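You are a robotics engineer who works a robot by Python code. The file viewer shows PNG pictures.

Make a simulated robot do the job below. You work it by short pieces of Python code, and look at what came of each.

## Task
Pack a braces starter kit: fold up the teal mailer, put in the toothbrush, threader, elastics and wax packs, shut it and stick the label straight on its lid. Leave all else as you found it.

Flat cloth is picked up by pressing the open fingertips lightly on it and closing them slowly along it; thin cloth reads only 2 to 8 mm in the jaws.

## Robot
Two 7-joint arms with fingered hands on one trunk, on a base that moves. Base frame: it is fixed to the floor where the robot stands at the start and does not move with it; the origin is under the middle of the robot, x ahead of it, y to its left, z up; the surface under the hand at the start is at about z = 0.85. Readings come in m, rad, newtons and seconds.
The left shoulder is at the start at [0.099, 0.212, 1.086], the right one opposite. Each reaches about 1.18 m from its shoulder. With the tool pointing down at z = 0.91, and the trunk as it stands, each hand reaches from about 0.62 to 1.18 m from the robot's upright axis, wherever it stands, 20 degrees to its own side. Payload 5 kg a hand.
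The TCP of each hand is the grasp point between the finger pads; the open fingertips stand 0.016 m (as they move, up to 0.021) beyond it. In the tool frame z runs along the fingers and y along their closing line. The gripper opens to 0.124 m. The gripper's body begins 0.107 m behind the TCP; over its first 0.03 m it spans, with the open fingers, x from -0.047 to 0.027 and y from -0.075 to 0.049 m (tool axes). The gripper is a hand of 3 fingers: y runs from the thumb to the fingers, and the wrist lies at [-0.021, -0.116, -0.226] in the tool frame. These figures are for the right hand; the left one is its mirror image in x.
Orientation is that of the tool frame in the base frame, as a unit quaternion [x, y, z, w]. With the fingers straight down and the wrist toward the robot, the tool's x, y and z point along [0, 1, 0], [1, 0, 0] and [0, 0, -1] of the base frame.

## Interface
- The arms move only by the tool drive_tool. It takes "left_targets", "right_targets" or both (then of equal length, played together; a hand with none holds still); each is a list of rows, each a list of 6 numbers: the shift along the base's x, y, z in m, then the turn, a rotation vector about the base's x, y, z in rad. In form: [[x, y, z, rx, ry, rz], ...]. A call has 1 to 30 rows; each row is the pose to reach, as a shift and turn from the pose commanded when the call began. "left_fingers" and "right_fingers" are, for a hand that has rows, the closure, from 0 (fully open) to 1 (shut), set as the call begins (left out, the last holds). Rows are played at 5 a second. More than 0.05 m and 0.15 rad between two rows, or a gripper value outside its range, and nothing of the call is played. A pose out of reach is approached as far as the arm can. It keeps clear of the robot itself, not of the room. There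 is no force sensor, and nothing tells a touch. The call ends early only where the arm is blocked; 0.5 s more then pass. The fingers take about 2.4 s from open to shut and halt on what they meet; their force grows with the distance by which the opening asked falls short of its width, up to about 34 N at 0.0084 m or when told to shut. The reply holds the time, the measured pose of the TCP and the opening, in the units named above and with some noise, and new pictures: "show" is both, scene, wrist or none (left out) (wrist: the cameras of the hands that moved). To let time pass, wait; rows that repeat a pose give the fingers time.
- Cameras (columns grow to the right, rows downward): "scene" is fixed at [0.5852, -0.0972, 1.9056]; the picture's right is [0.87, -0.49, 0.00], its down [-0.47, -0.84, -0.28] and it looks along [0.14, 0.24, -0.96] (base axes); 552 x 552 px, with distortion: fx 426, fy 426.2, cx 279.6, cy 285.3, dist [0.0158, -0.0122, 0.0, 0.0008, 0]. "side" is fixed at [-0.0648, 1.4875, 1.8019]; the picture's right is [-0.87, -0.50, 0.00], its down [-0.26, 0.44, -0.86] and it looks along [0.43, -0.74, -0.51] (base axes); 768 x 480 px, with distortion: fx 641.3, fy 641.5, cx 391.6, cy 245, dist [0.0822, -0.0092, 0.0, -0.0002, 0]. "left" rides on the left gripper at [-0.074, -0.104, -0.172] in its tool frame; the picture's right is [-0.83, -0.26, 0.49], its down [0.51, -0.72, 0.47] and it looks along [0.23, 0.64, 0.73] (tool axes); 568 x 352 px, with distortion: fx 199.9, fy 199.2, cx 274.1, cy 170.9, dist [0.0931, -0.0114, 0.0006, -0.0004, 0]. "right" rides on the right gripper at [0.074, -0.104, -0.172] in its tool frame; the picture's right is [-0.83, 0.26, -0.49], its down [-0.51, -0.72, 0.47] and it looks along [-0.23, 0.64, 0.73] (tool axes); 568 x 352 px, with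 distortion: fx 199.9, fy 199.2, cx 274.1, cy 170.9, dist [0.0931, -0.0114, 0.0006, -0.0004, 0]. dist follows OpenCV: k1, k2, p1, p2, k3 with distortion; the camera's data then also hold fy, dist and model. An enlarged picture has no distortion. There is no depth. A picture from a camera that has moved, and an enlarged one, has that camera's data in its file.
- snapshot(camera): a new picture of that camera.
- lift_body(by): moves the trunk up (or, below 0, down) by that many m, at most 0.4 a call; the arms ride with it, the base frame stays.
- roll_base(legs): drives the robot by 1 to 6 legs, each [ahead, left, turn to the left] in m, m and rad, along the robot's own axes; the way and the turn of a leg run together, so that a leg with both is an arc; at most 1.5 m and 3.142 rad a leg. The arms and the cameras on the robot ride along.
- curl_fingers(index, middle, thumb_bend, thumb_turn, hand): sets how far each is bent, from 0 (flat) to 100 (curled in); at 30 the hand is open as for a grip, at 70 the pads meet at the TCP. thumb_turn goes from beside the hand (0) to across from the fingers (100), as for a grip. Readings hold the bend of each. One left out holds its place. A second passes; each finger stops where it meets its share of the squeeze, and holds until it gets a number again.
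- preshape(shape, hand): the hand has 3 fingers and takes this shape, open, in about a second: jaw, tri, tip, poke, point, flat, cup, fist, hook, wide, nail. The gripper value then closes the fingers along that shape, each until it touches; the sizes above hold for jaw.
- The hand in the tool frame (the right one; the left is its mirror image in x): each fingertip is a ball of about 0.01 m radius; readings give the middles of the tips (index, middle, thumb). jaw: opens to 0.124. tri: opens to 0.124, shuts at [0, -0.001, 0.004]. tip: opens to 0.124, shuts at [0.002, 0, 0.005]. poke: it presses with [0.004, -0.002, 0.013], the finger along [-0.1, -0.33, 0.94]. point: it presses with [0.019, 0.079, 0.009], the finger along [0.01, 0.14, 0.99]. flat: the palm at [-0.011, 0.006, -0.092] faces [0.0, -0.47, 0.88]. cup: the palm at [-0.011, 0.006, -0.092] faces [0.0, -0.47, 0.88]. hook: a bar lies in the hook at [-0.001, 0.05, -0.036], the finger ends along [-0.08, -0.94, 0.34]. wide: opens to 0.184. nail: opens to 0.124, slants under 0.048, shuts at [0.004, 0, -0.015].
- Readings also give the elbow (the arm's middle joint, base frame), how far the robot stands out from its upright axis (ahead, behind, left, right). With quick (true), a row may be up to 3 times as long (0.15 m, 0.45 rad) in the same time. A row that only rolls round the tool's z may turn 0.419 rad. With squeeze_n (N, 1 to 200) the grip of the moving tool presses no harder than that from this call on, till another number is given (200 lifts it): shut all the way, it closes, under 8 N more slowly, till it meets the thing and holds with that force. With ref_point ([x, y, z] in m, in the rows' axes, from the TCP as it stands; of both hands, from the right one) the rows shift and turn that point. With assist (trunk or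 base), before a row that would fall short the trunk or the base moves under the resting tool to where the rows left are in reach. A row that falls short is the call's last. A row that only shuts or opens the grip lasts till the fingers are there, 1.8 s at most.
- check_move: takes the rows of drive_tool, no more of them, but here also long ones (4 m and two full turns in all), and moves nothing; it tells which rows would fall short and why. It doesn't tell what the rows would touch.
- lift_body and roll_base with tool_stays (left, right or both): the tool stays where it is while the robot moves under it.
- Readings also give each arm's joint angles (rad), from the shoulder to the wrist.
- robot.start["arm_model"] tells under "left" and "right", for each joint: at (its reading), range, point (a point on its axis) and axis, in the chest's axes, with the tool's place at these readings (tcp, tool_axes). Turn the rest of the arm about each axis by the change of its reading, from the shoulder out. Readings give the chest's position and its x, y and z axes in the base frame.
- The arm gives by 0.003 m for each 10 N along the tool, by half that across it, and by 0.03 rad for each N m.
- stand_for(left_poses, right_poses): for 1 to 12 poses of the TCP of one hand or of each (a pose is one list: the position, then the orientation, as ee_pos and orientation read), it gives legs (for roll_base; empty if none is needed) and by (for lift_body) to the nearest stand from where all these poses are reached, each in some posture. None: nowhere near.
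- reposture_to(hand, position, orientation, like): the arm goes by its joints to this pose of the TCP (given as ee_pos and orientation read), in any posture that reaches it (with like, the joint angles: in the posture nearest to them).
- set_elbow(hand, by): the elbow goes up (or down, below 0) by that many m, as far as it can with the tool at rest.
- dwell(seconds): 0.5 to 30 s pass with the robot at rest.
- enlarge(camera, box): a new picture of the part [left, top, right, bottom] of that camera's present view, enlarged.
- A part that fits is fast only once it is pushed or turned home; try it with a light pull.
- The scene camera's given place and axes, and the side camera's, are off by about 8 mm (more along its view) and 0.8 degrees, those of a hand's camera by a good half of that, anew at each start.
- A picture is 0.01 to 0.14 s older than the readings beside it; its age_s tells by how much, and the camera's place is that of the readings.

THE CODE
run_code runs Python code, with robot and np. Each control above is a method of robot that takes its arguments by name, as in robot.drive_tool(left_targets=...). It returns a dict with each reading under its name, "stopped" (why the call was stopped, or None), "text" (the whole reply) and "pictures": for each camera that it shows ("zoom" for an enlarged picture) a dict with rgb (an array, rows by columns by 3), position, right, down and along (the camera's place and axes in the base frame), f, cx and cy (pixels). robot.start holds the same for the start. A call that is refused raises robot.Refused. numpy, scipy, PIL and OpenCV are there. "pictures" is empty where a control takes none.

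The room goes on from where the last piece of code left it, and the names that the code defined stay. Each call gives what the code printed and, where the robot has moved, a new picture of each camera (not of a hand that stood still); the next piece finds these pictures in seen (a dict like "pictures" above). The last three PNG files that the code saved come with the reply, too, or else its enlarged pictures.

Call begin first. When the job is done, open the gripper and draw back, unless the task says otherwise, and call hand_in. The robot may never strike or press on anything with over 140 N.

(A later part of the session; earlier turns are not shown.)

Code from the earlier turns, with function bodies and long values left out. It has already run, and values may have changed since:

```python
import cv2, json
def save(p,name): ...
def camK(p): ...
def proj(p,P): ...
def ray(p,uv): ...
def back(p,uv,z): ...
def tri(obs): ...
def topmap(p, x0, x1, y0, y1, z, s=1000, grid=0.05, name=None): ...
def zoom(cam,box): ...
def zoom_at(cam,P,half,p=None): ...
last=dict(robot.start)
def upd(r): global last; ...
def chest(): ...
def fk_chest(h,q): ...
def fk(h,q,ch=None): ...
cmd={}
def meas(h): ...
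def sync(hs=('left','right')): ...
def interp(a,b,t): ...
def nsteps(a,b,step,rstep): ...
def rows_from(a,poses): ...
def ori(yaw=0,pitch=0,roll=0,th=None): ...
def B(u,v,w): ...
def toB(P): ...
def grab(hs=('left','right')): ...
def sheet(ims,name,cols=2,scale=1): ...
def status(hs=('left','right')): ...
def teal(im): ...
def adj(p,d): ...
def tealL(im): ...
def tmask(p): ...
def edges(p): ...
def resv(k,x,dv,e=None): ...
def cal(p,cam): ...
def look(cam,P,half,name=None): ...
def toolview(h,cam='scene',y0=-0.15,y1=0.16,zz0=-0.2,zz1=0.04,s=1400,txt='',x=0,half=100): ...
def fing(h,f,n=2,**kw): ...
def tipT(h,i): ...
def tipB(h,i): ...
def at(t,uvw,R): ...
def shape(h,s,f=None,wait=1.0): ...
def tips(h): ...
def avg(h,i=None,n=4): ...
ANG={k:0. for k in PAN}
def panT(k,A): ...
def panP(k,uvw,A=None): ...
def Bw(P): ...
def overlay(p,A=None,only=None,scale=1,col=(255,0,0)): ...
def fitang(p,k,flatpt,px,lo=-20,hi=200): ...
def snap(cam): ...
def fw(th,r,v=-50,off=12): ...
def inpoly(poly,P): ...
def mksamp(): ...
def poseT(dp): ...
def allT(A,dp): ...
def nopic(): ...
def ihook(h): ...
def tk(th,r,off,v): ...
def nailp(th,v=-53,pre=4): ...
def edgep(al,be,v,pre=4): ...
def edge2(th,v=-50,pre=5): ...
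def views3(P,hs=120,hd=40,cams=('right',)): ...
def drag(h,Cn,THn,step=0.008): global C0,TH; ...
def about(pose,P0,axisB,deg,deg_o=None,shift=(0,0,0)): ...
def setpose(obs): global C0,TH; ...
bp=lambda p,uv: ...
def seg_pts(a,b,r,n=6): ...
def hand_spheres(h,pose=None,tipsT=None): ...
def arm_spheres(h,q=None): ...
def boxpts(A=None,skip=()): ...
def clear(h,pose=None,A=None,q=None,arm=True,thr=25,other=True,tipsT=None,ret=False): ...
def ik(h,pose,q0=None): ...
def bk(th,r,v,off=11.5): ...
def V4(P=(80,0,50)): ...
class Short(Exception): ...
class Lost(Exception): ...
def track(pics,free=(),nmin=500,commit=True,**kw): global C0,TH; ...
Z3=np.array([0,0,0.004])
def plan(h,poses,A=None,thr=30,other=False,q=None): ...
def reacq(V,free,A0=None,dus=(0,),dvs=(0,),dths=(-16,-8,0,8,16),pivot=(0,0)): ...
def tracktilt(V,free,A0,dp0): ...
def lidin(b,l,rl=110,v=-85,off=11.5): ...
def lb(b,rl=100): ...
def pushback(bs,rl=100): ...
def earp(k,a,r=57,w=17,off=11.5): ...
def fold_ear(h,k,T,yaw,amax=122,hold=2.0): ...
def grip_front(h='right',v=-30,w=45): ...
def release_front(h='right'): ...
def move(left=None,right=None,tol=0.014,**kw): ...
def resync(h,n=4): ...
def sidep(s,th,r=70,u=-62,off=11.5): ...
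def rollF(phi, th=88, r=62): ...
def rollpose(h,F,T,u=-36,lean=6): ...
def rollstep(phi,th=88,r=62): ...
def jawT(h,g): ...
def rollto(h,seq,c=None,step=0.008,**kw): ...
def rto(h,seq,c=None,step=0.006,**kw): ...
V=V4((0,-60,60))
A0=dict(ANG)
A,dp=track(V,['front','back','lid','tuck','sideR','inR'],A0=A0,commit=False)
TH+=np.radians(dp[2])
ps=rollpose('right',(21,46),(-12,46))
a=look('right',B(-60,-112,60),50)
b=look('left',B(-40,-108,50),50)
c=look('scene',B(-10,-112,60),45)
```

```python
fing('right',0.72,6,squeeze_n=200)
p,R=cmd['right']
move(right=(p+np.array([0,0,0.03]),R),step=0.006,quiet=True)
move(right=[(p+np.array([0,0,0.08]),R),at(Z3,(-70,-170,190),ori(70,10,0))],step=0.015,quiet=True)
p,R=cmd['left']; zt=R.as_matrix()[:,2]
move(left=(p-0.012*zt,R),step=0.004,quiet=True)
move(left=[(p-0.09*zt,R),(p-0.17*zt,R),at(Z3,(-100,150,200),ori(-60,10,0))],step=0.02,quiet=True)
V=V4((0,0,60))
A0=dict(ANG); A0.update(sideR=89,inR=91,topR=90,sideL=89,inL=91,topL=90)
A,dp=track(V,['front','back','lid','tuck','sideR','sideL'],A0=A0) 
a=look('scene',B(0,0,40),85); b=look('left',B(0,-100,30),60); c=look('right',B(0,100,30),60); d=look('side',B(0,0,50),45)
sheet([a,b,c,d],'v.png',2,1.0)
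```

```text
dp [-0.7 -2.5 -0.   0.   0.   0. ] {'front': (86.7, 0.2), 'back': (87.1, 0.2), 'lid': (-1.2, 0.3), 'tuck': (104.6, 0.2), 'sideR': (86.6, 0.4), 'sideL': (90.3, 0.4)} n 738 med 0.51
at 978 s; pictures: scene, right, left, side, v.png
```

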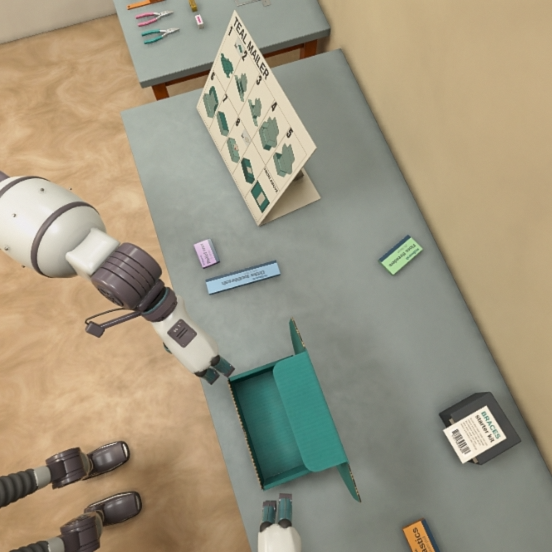

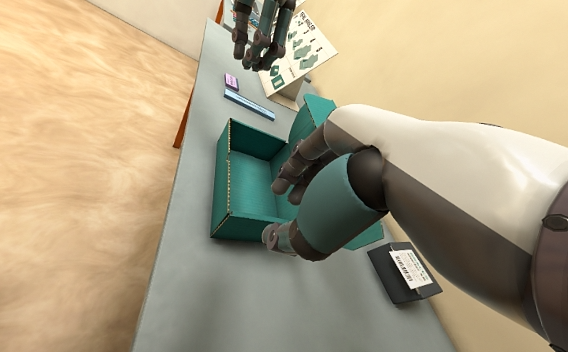

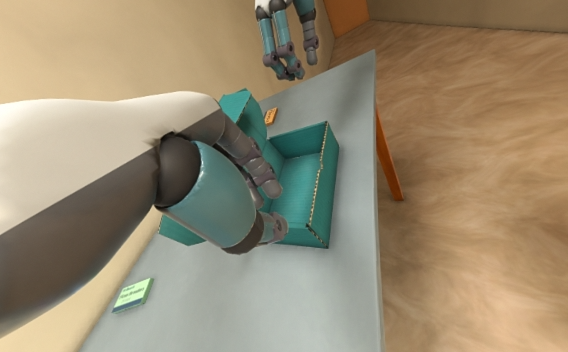

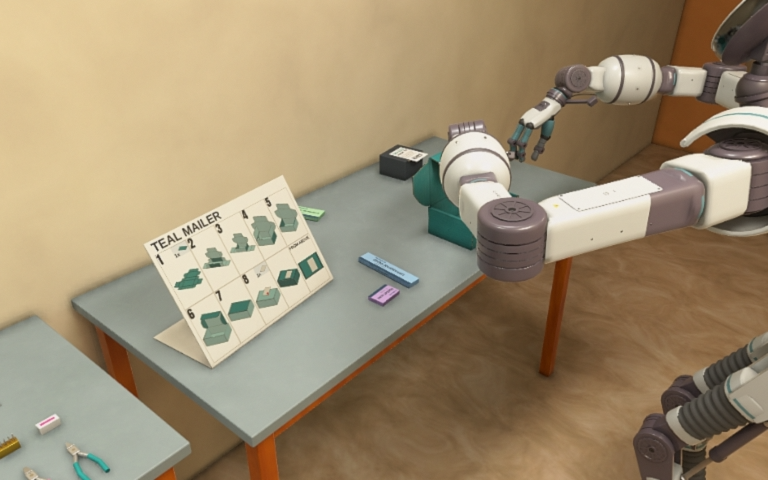

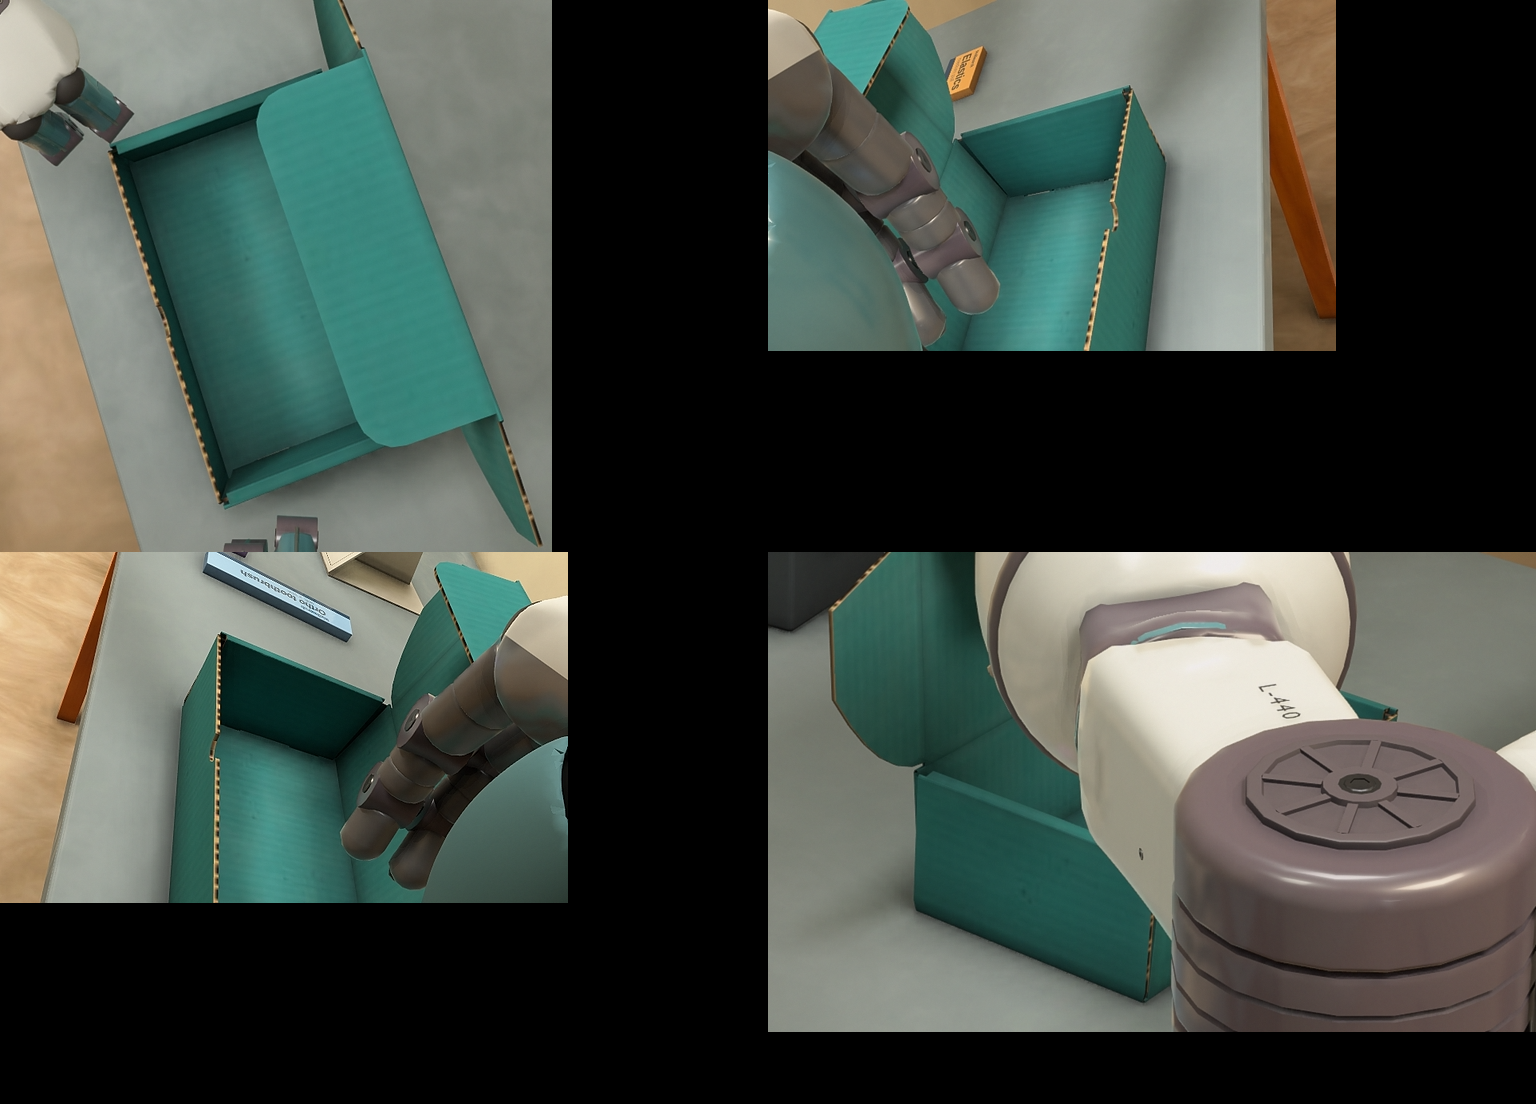

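```python
a=look('left',B(0,-110,5),24); b=look('right',B(0,110,5),24)
c=look('scene',np.array([0.66,0.27,0.86]),55); d=look('scene',np.array([1.05,0.08,0.86]),35); e=look('scene',np.array([0.71,-0.47,0.86]),35); f=look('side',np.array([0.66,0.27,0.86]),35)
sheet([a,b],'a.png',2,1.3)
sheet([c,d,e,f],'v.png',2,1.0)
PK=dict(c=c,d=d,e=e,f=f)
```

```text
at 978 s; pictures: a.png, v.png
```

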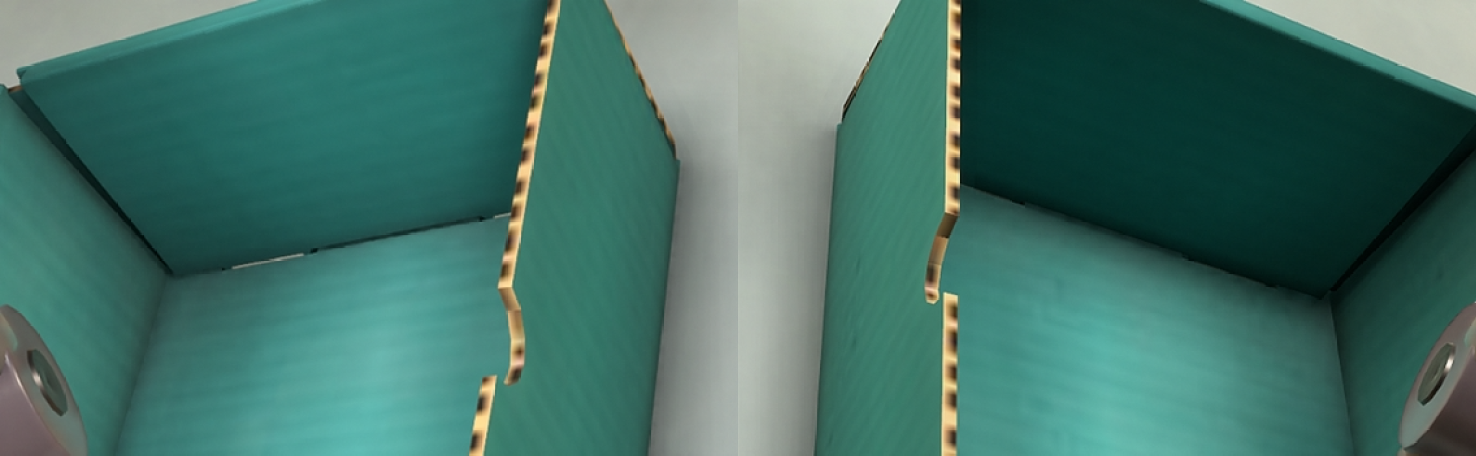

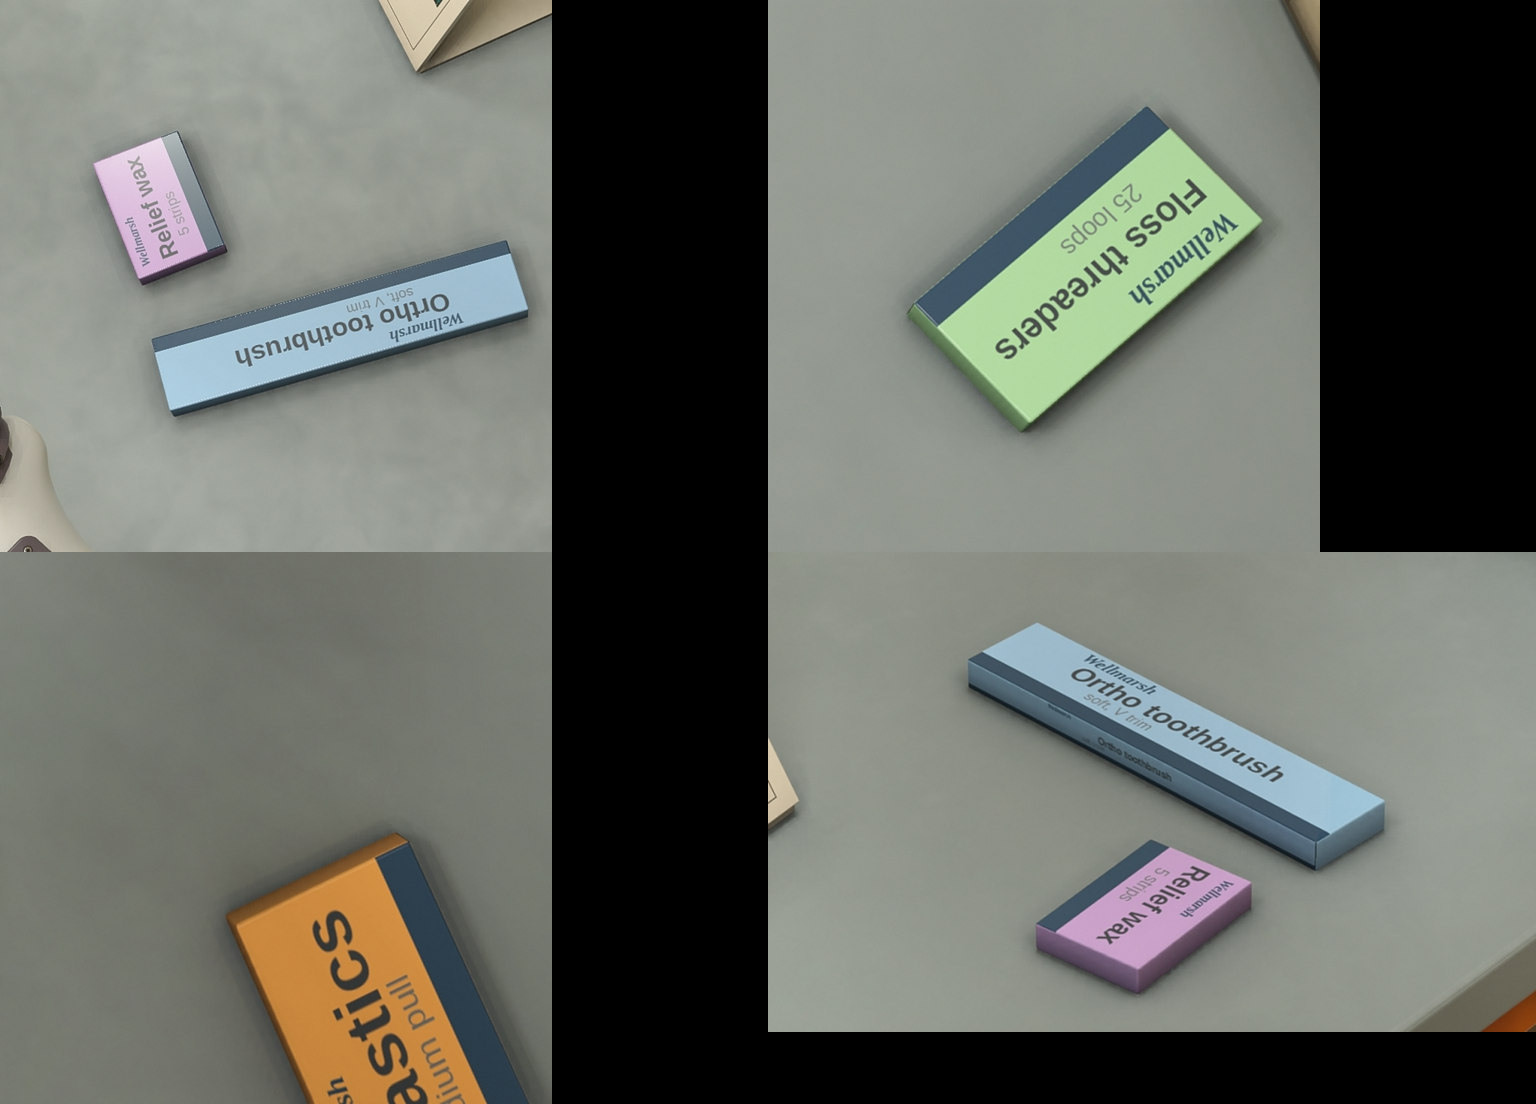

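```python
a=look('left',B(40,-110,3),9); b=look('right',B(40,110,3),9)
def boxmap(p,u0,u1,v0,v1,w,s=6,gain=1.0,grid=10):
    us=np.arange(u1,u0,-1/s); vs=np.arange(v1,v0,-1/s)
    U,Vv=np.meshgrid(us,vs,indexing='ij')
    uv=proj(p,Bw(np.stack([U,Vv,np.full_like(U,w)],-1).reshape(-1,3))).reshape(U.shape+(2,)).astype(np.float32)
    im=cv2.remap(np.asarray(p['rgb']).astype(np.uint8),uv[...,0],uv[...,1],cv2.INTER_CUBIC)
    im=np.clip(255*(im/255.)**(1/gain),0,255).astype(np.uint8)
    if grid:
        for v in np.arange(np.ceil(v0/grid)*grid,v1,grid):
            c=int(round((v1-v)*s)); cv2.putText(im,'%d'%v,(c-12,10),0,0.35,(255,0,0),1)
            for u in np.arange(np.ceil(u0/grid)*grid,u1,grid):
                r=int(round((u1-u)*s)); cv2.drawMarker(im,(c,r),(255,0,0),0,5,1)
        for u in np.arange(np.ceil(u0/grid)*grid,u1,grid): cv2.putText(im,'%d'%u,(0,int(round((u1-u)*s))),0,0.35,(255,0,0),1)
    return im
a2=look('left',B(0,-110,5),24); b2=look('right',B(0,110,5),24)
sheet([boxmap(b2,-50,85,80,140,3,s=5,gain=1.8),boxmap(a2,-50,85,-140,-80,3,s=5,gain=1.3)],'a.png',2,1.0)
g=lambda p,k:np.clip(255*(np.asarray(p['rgb'])/255.)**(1/k),0,255)
sheet([g(a,1.2),g(b,1.8)],'v.png',2,1.2)
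```

```text
at 978 s; pictures: a.png, v.png
```

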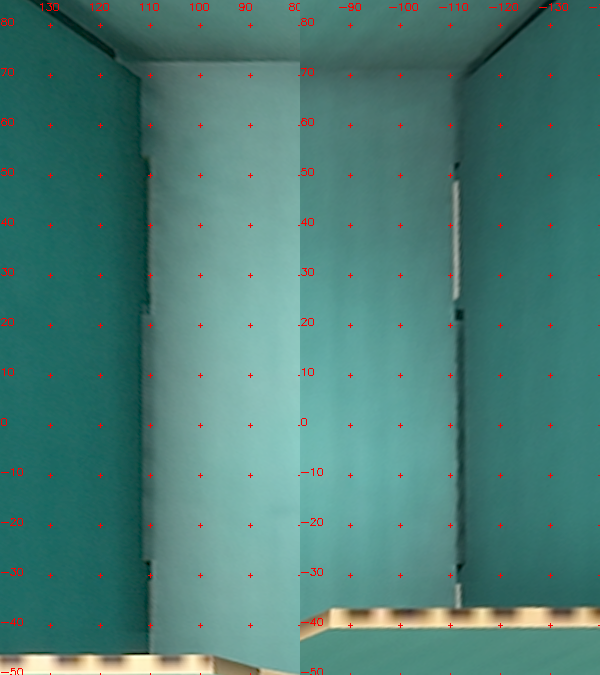

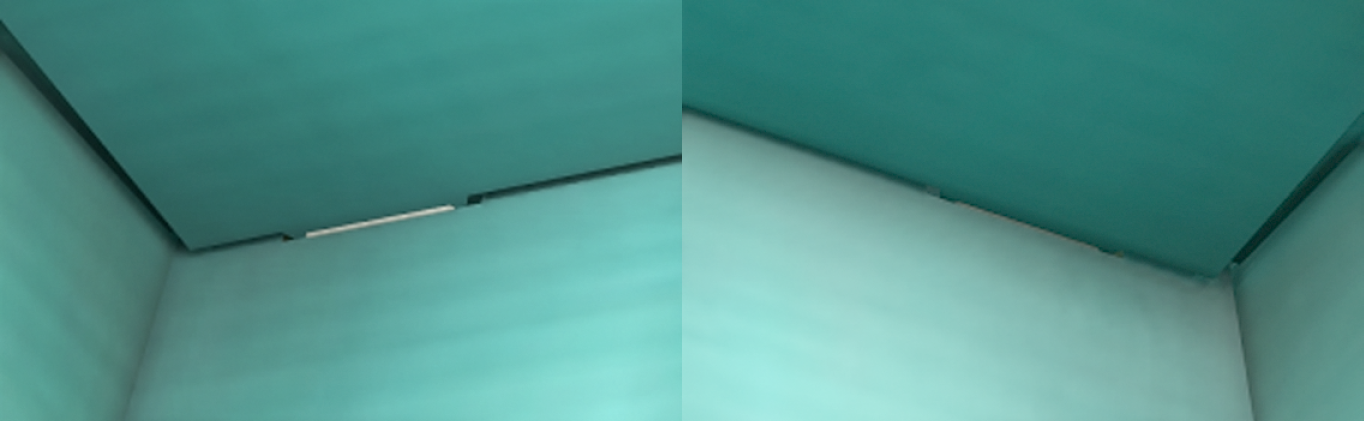

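```python
c,d,e,f=[PK[k] for k in 'cdef']
def rect(P):
    P=np.array(P); e=[P[(i+1)%4]-P[i] for i in range(4)]; L=[np.linalg.norm(x[:2]) for x in e]
    a=(e[0]-e[2])/2; b=(e[1]-e[3])/2
    if np.linalg.norm(a)<np.linalg.norm(b): a,b=b,a
    ang=(np.degrees(np.arctan2(a[1],a[0]))+90)%180-90
    print('centre',np.round(P.mean(0),4),'L %.1f W %.1f'%(np.linalg.norm(a[:2])*1e3,np.linalg.norm(b[:2])*1e3),'long axis %.1f'%ang)
    return P.mean(0),ang,np.linalg.norm(a[:2]),np.linalg.norm(b[:2])
tbc=[(153,339),(507,241),(527,310),(171,410)]; tbs=[(548,289),(200,107),(269,71),(616,247)]
X=[tri([(c,a),(f,b)]) for a,b in zip(tbc,tbs)]; print(X); TB=rect([x[0] for x in X])
wc=[(94,163),(178,131),(224,247),(140,279)]; ws=[(370,417),(269,373),(383,288),(483,329)]
X=[tri([(c,a),(f,b)]) for a,b in zip(wc,ws)]; print(X); WX=rect([x[0] for x in X])
# heights from the side view's vertical edges
for top,bot in [((548,289),(548,317)),((616,247),(616,278)),((370,417),(370,441)),((269,373),(269,396))]:
    Pb=back(f,[bot],0.851)[0]; hs=np.linspace(0,0.03,61); dd=[np.linalg.norm(proj(f,Pb+[0,0,h])-top) for h in hs]; print(np.round(Pb,4),hs[np.argmin(dd)])
FT=rect(back(d,[(379,107),(494,221),(261,424),(147,304)],0.866))
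print(back(e,[(236,369),(409,291)],0.868))
s1=look('side',np.array([1.04,0.08,0.86]),22); s2=look('left',np.array([0.70,-0.5,0.86]),18); s3=look('left',np.array([1.04,0.08,0.86]),30)
sheet([s1,s2,s3],'v.png',2,1.0)
```

```text
[(array([0.5887, 0.2708, 0.864 ]), array([0.0003, 0.0003])), (array([0.7726, 0.2271, 0.8634]), array([0.0003, 0.0003])), (array([0.7631, 0.1894, 0.8635]), array([0., 0.])), (array([0.5797, 0.2328, 0.8642]), array([0.0001, 0.0001]))]
centre [0.676  0.23   0.8638] L 188.7 W 39.0 long axis -13.3
[(array([0.6057, 0.3731, 0.8619]), array([0.0005, 0.0005])), (array([0.6523, 0.3675, 0.8612]), array([0.0005, 0.0005])), (array([0.644 , 0.2983, 0.8612]), array([0.0002, 0.0002])), (array([0.5978, 0.3038, 0.862 ]), array([0.0001, 0.0001]))]
centre [0.625  0.3357 0.8616] L 69.7 W 46.7 long axis 83.3
[0.5883 0.2704 0.851 ] 0.0125
[0.5787 0.234  0.851 ] 0.014
[0.6054 0.3727 0.851 ] 0.0105
[0.6518 0.3676 0.851 ] 0.0105
centre [1.0627 0.0785 0.866 ] L 108.6 W 53.8 long axis 10.6
[[ 0.7044 -0.4516  0.868 ]
 [ 0.7573 -0.4596  0.868 ]]
at 978 s; pictures: v.png
```

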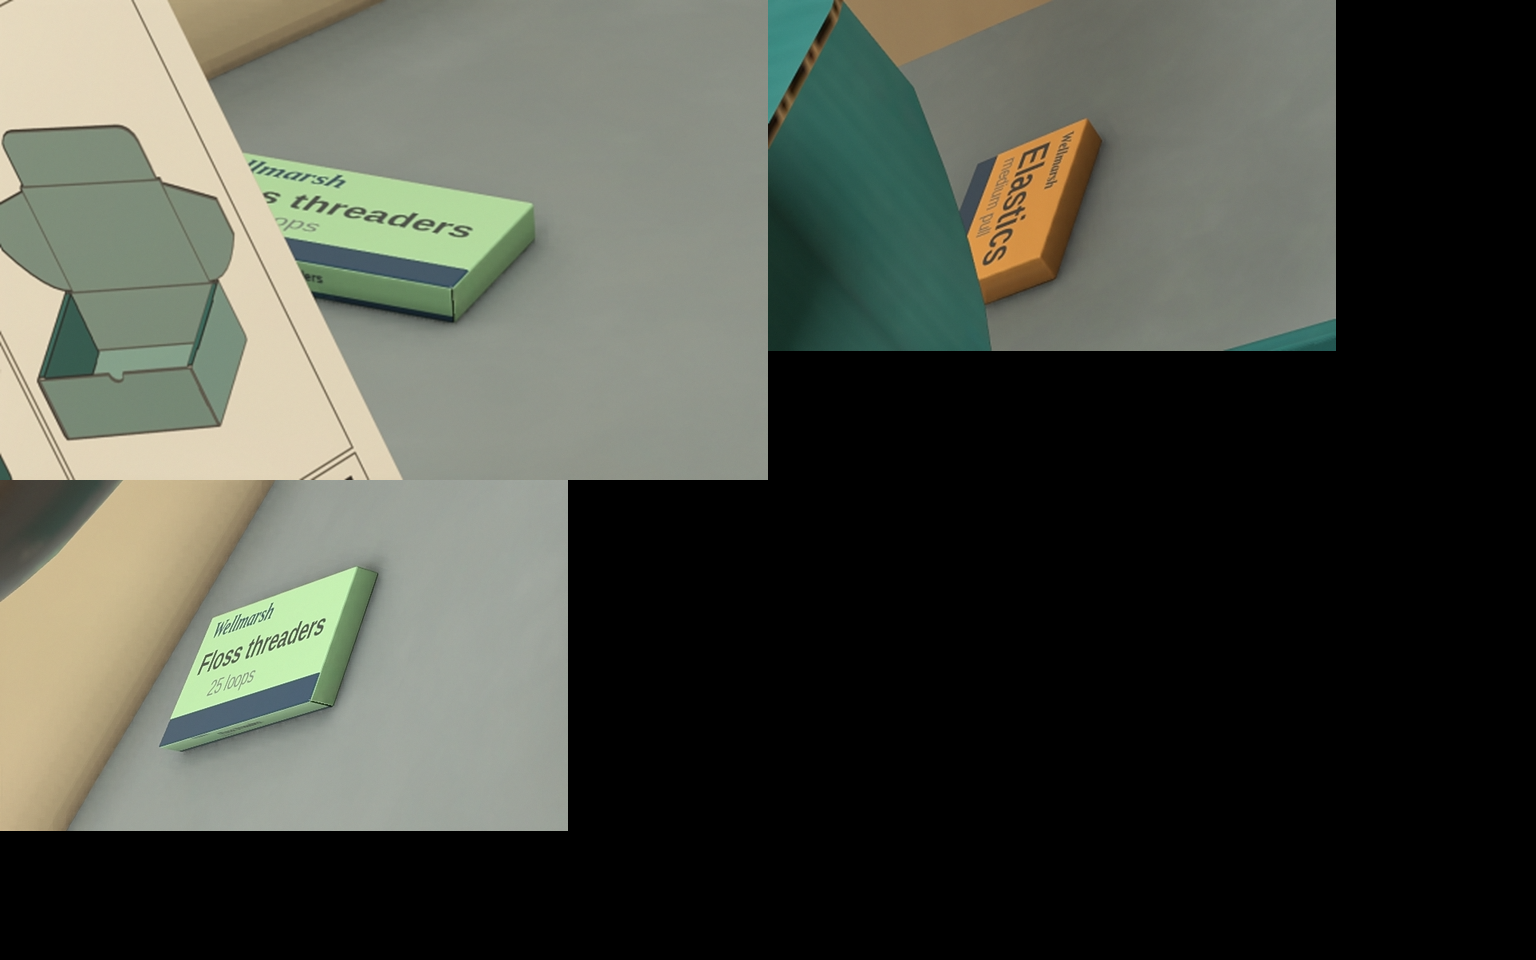

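```python
def wpose(P,R,w): 
    return (np.array([P[0],P[1],0.851+w/1000])-R.apply([0,0,0.0037]),R)
Rt=ori(TB[1]-90,1.5,0,th=0)
Wt=[wpose(TB[0],Rt,190),wpose(TB[0],Rt,60),wpose(TB[0],Rt,10.5)]
plan('left',Wt,thr=60,other=True)
print(robot.check_move(left_targets=rows_from(cmd['left'],Wt))['text'])
R0=ori(0,1.5,0)
for uvw,pt in [((-110,60,190),12),((-50,0,160),12),((-35,0,120),12),((-15,0,80),8),((5,0,45),3),((12,0,14),1.5),((20,0,14),1.5)]:
    ps=at(Z3,uvw,ori(0,pt,0)); q,e,er=ik('left',ps); print(uvw,np.round(q,2),end=' '); clear('left',ps,q=q,thr=30,tipsT=jawT('left',60),other=False)
nopic()
```

```text
0 [ 1.79  0.93 -1.29  1.2   2.08 -1.52 -1.37] 0.0 left clear: 
1 [ 1.64  0.9  -1.32  1.14  2.06 -1.39 -1.5 ] 0.0 left clear: thumb-table:45 index-table:48 middle-table:48
2 [ 1.59  0.88 -1.32  1.09  2.06 -1.35 -1.55] 0.0 left clear: thumb-table:-4 index-table:-2 middle-table:-2
every row is in reach
left fingertips at the last pose, as now bent (base frame): [[0.662, 0.213, 0.861], [0.687, 0.207, 0.861], [0.68, 0.249, 0.861]]
(-110, 60, 190) [ 1.63  0.81 -1.3   2.32  0.56 -1.6   1.37] left clear: 
(-50, 0, 160) [ 1.61  0.65 -1.33  2.13  0.49 -1.57  1.35] left clear: 
(-35, 0, 120) [ 1.54  0.64 -1.32  2.07  0.42 -1.51  1.33] left clear: index-tuck:23 middle-tuck:23 thumb-front:24 palm-tuck:28
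(-15, 0, 80) [ 1.53  0.62 -1.35  1.97  0.47 -1.44  1.3 ] left clear: palm-tuck:12 index-tuck:22 middle-tuck:22 thumb-front:24
(5, 0, 45) [ 1.55  0.59 -1.39  1.85  0.56 -1.37  1.27] left clear: thumb-base:28 thumb-table:29
(12, 0, 14) [ 1.52  0.57 -1.4   1.79  0.55 -1.33  1.26] left clear: thumb-base:-2 thumb-table:-1 index-base:2 middle-base:2 index-table:3 middle-table:3 index-lid:24 middle-lid:24 index-back:25 middle-back:25 palm-lid:26
(20, 0, 14) [ 1.53  0.57 -1.4   1.77  0.56 -1.32  1.25] left clear: thumb-base:-2 thumb-table:-1 index-base:2 middle-base:2 index-table:3 middle-table:3 index-lid:16 middle-lid:16 index-back:17 middle-back:17 palm-lid:18
at 978 s; pictures: scene, side, n.png
```

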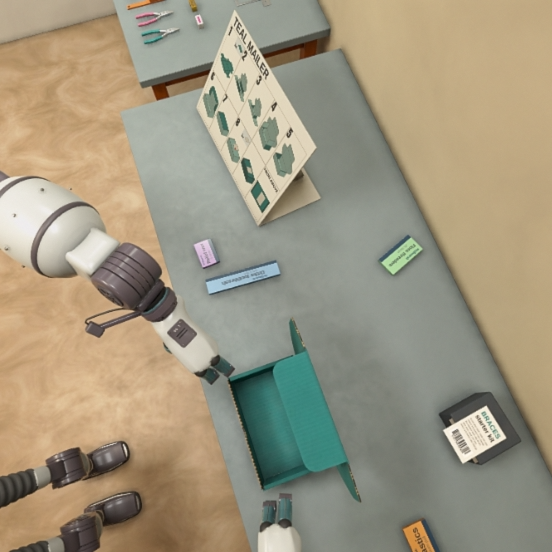

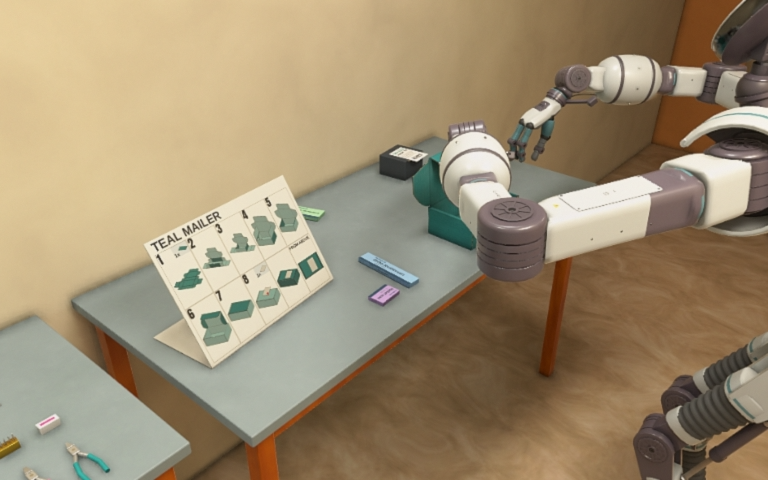

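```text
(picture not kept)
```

```python
move(right=at(Z3,(-60,-235,190),ori(65,15,0)),left=[wpose(TB[0]+np.array([-0.05,-0.06,0]),Rt,200),Wt[0]],lf=(143-78)/122,step=0.025,quiet=True)
move(left=wpose(TB[0],Rt,35),step=0.02,hold=2,quiet=True)
print(np.round(tips('left'),4), last['left_fingertips'])
a=look('left',TB[0],70); b=look('side',TB[0],35); c=look('scene',TB[0],60)
sheet([a,b,c],'v.png',2,1.0)
```

```text
left tips [[16.8, 319.5, 36.2], [41.7, 318.5, 35.5], [29.2, 397.4, 36.4]] bend [52.0, 51.0, 52.0, 100.0]
Traceback (most recent call last):
  File "code119", line 4, in <module>
    print(np.round(tips('left'),4), last['left_fingertips'])
          ~~~~~~~~^^^^^^^^^^^^^^^^
TypeError: unsupported operand type(s) for *: 'NoneType' and 'float'
at 984 s; pictures: scene, right, left, side
```

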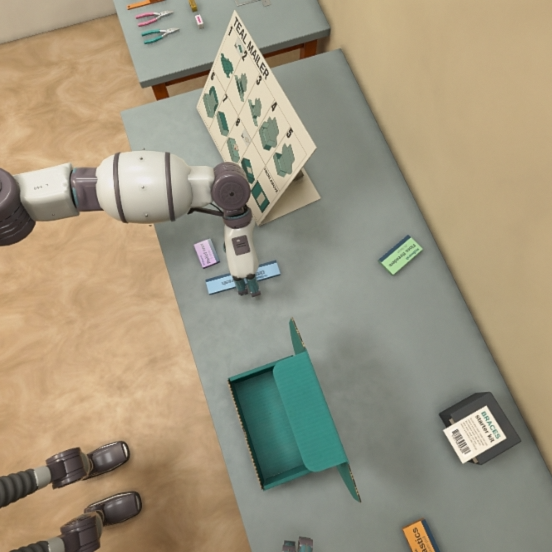

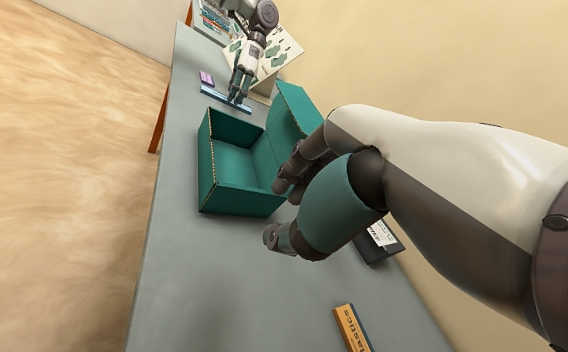

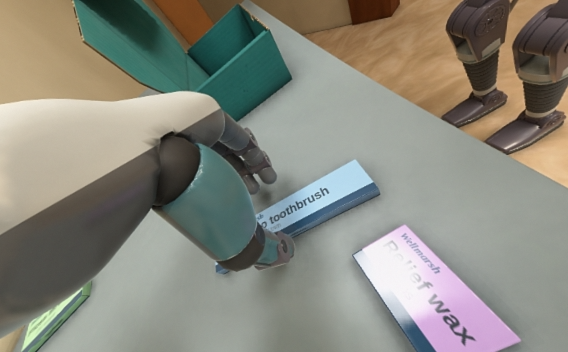

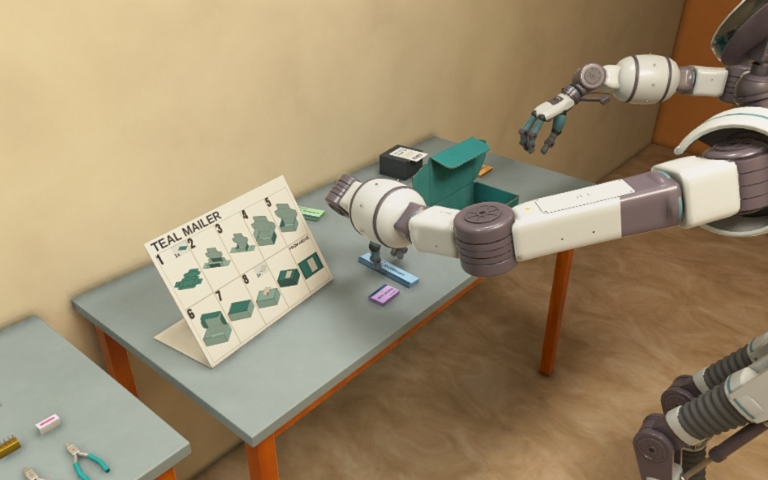

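```python
def pick(h,P,R,sq=12,w=10.0):
    ps=wpose(P,R,w)
    move(**{h:ps},step=0.005,hold=2,quiet=True); tips(h)
    fing(h,1.0,8,squeeze_n=sq); print('gap',last[h+'_finger_gap']); tips(h)
    move(**{h:(ps[0]+[0,0,0.03],R)},step=0.006,hold=1,quiet=True); print('gap',last[h+'_finger_gap'])
pick('left',TB[0],Rt)
a=look('left',TB[0]+[0,0,0.03],90); b=look('side',TB[0],35); c=look('scene',TB[0],60); d=look('right',TB[0]+[0,0,0.02],35)
sheet([a,b,c,d],'v.png',2,1.0)
```

```text
left tips [[16.2, 320.7, 12.0], [41.1, 319.6, 11.3], [28.5, 398.5, 12.5]] bend [52.0, 51.0, 52.0, 100.0]
gap 0.0344
left tips [[18.5, 336.0, 11.6], [41.4, 335.7, 10.9], [29.2, 391.1, 12.8]] bend [61.0, 61.0, 57.0, 100.0]
gap 0.0344
at 989 s; pictures: scene, left, side, v.png
```

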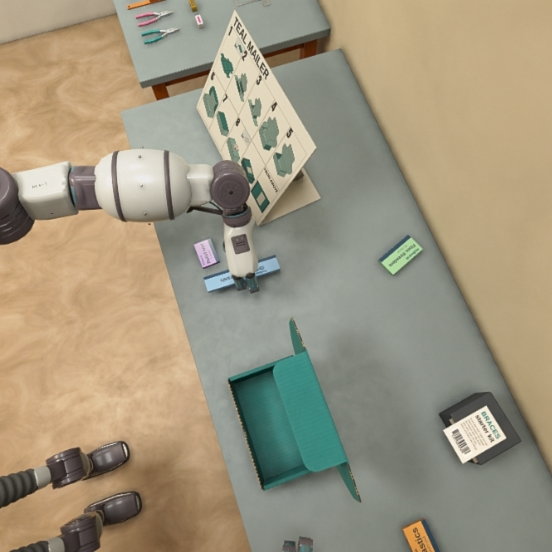

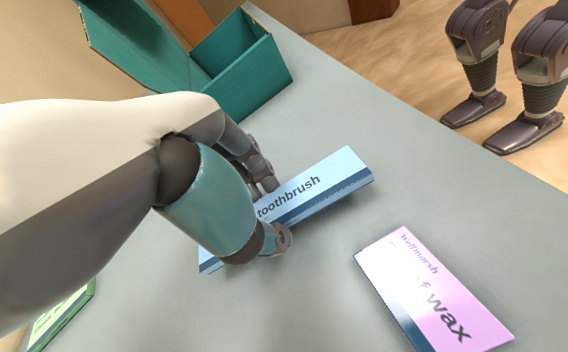

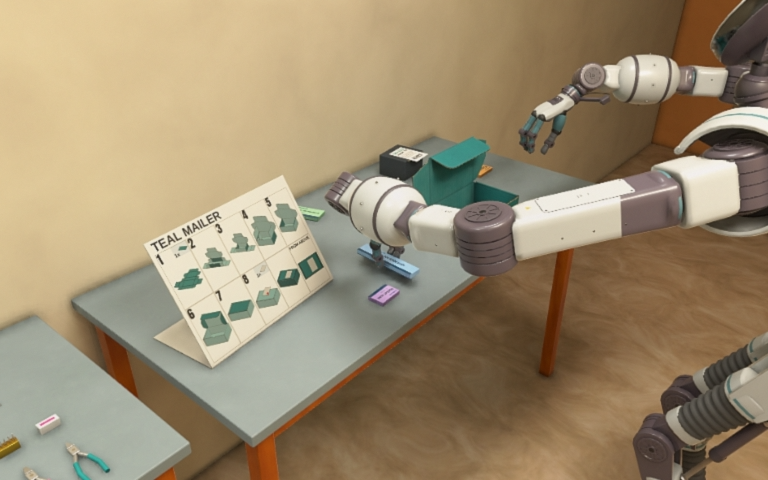

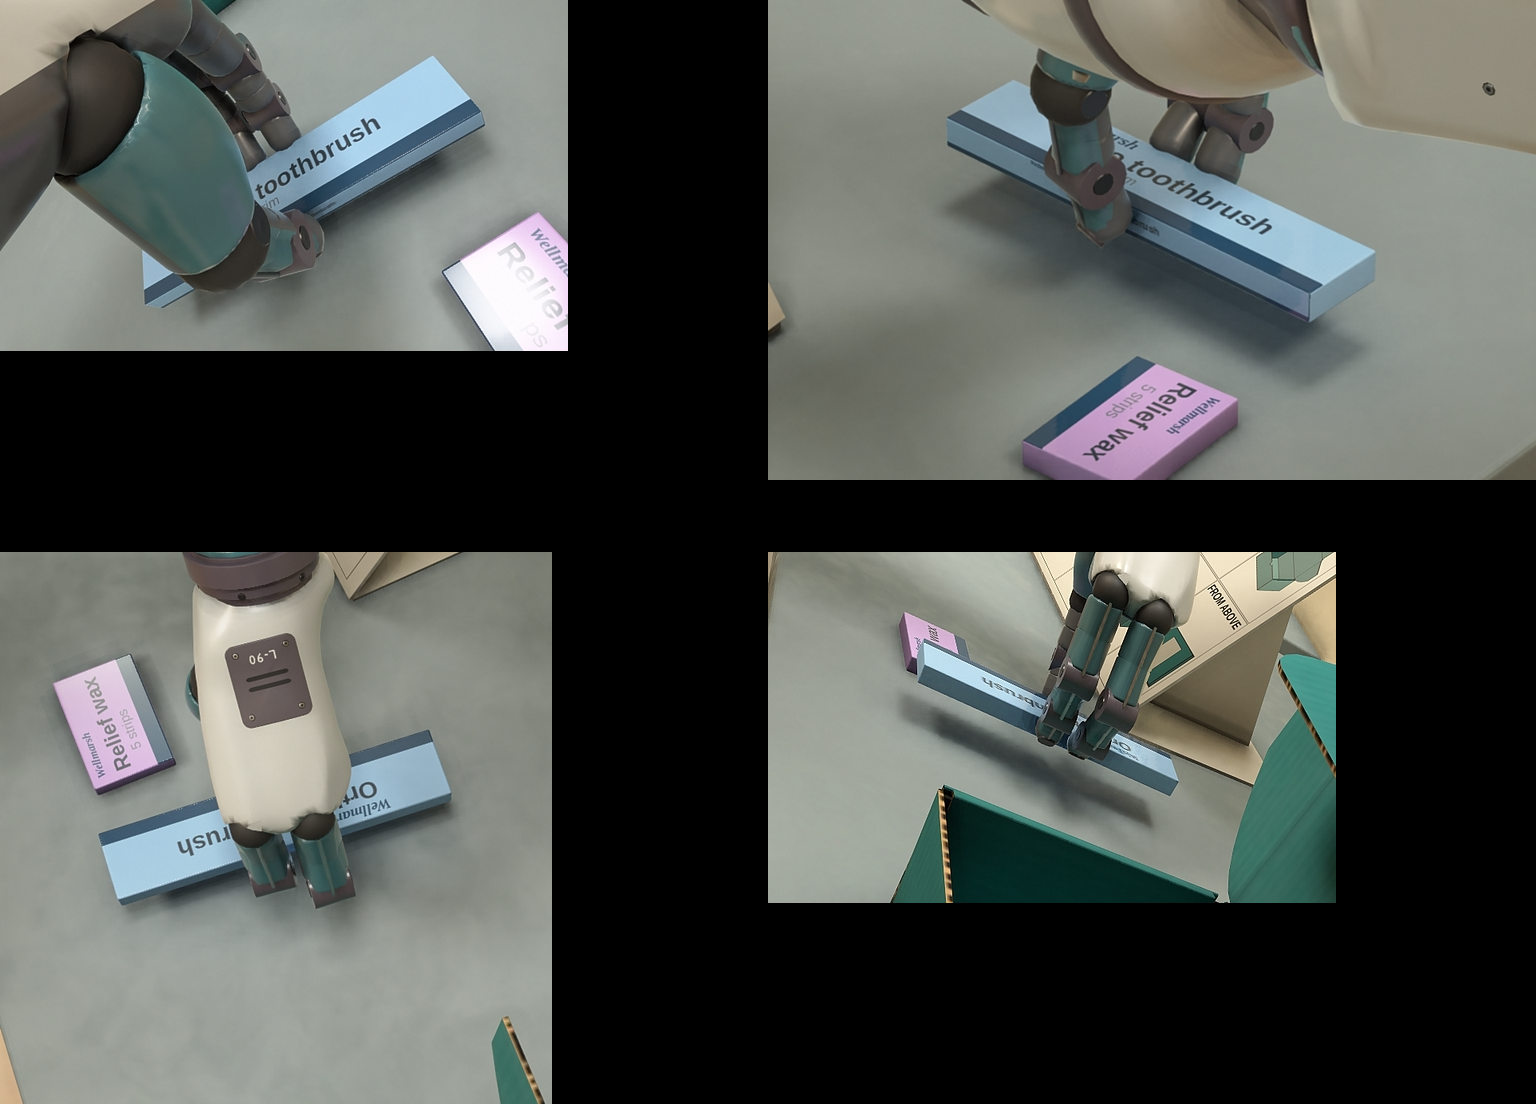

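```python
Wc=[wpose(TB[0],Rt,90),at(Z3,(-50,290,140),ori(-70,3,0)),at(Z3,(-75,170,145),ori(-25,6,0)),at(Z3,(-60,60,140),ori(0,10,0)),at(Z3,(-38,0,125),ori(0,12,0))]
plan('left',Wc,thr=30,other=True)
move(left=Wc,step=0.022,rstep=0.09,hold=1,quiet=True); print(last['left_finger_gap'])
V=V4((0,0,60))
A,dp=track(V,['front','back','lid','tuck'],commit=False)
sheet([overlay(v,A) for v in V],'v.png',2,1.0)
```

```text
0 [ 1.71  0.93 -1.38  1.17  2.1  -1.39 -1.48] 0.0 left clear: 
1 [ 1.72  1.16 -1.39  1.71  1.97 -1.02 -0.84] 0.0 left clear: 
2 [ 1.5   1.1  -1.18  2.15  0.94 -1.03  0.66] 0.0 left clear: 
3 [ 1.48  0.76 -1.21  2.18  0.5  -1.52  1.25] 0.0 left clear: 
4 [ 1.48  0.63 -1.25  2.09  0.4  -1.55  1.28] 0.0 left clear: index-tuck:26 middle-tuck:27 thumb-front:27
0.0337
dp [0.2 0.2 0.1 0.  0.  0. ] {'front': (88.4, 0.2), 'back': (87.4, 0.2), 'lid': (-1.5, 0.3), 'tuck': (104.7, 0.2)} n 680 med 0.59
at 995 s; pictures: scene, left, side, v.png
```

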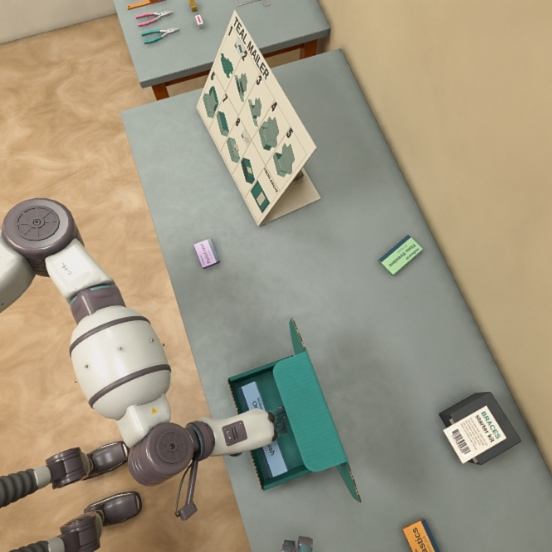

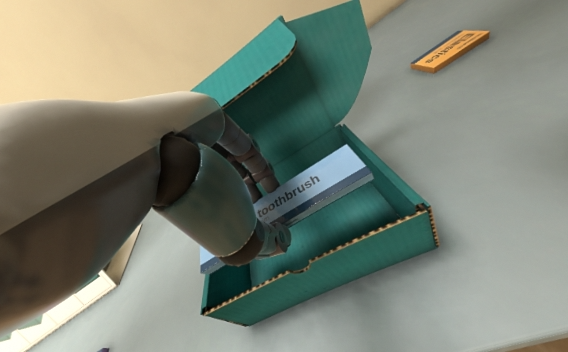

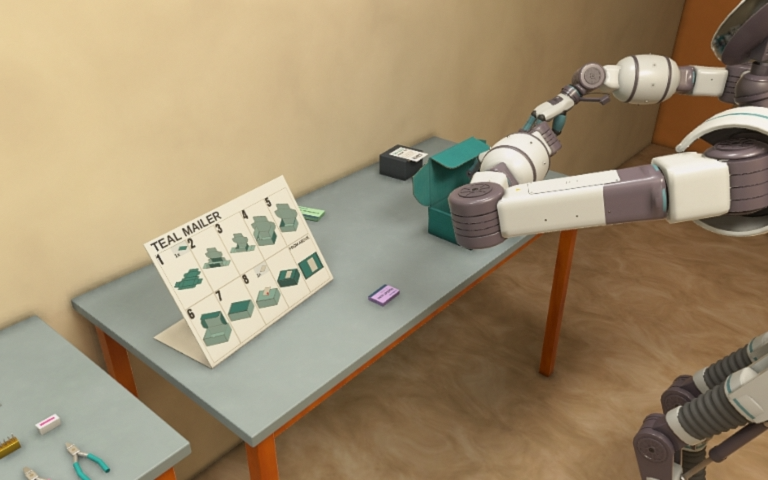

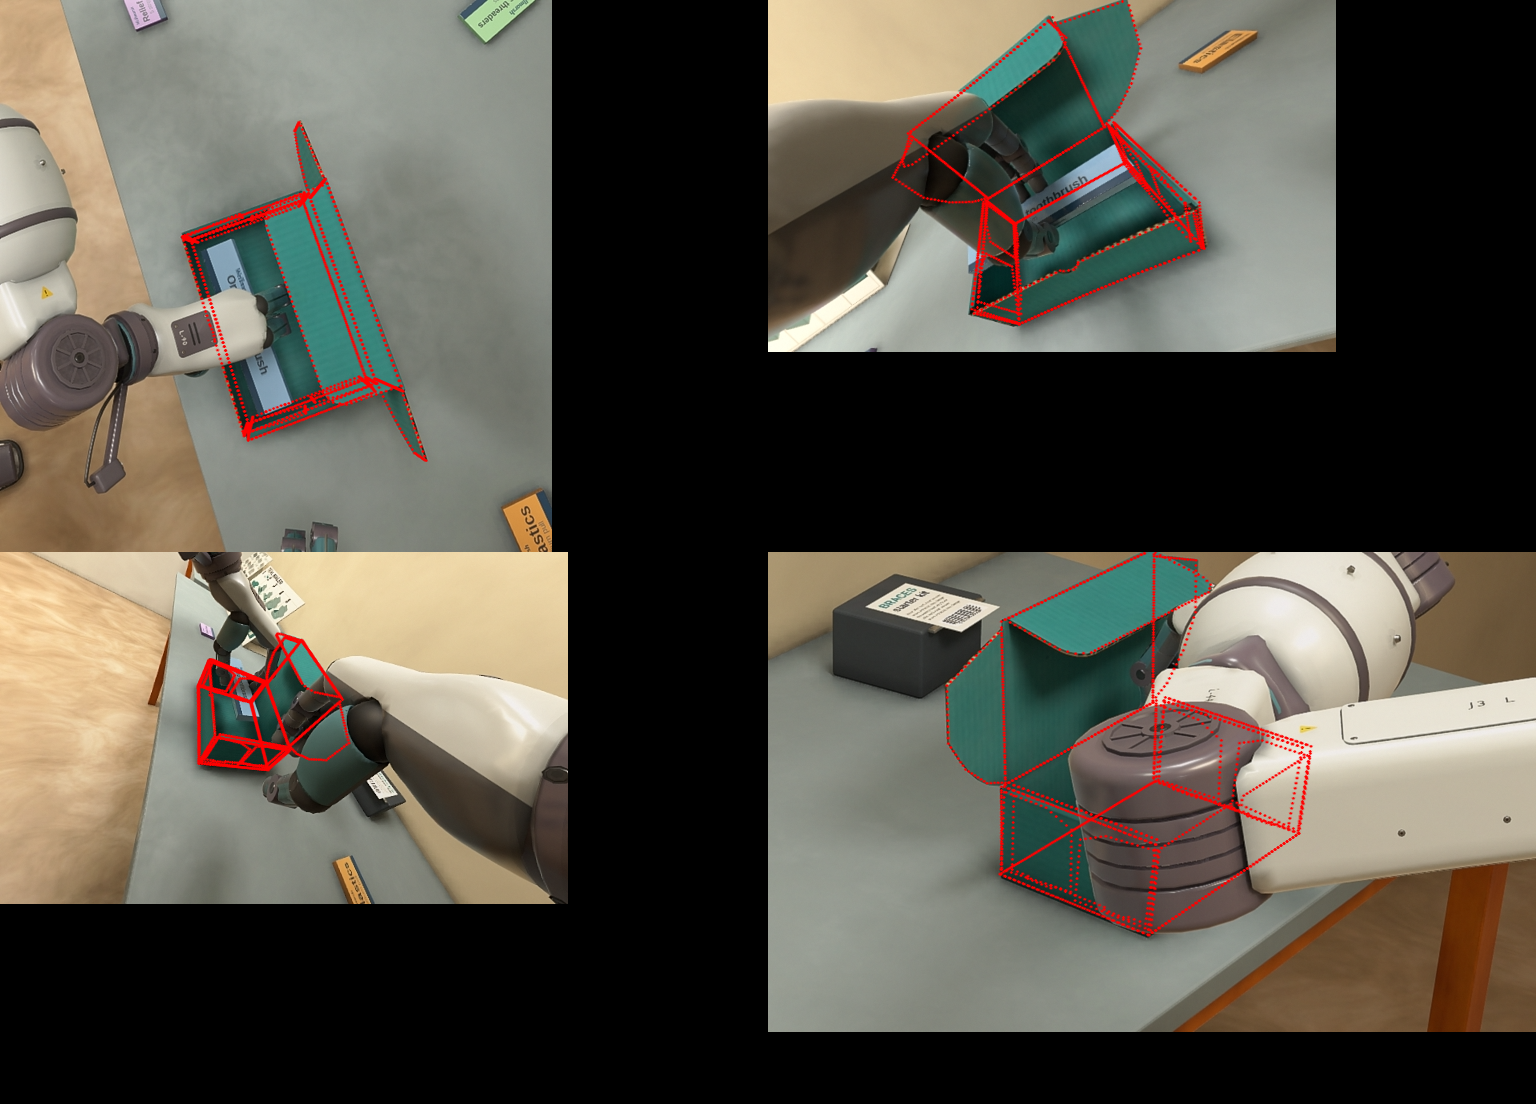

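```python
Wd=[at(Z3,(-25,0,85),ori(0,12,0)),at(Z3,(-3,0,50),ori(0,6,0)),at(Z3,(10,0,24),ori(0,1.5,0))]
move(left=Wd,step=0.01,rstep=0.05,quiet=True)
move(left=at(Z3,(10,0,14),ori(0,1.5,0)),step=0.004,hold=1,quiet=True); tips('left')
fing('left',(143-72)/122,5,squeeze_n=200); tips('left')
move(left=[at(Z3,(8,0,34),ori(0,2,0)),at(Z3,(-5,0,55),ori(0,6,0))],step=0.008,rstep=0.05,quiet=True)
V=V4((0,0,30))
sheet(V,'v.png',2,1.0)
```

```text
left tips [[34.1, -8.3, 14.5], [33.4, 14.6, 13.7], [-20.8, -0.6, 14.5]] bend [61.0, 61.0, 57.0, 100.0]
left tips [[45.7, -10.7, 15.7], [44.1, 14.2, 14.3], [-29.3, -1.9, 14.4]] bend [53.0, 53.0, 52.0, 100.0]
at 1004 s; pictures: scene, left, side, v.png
```

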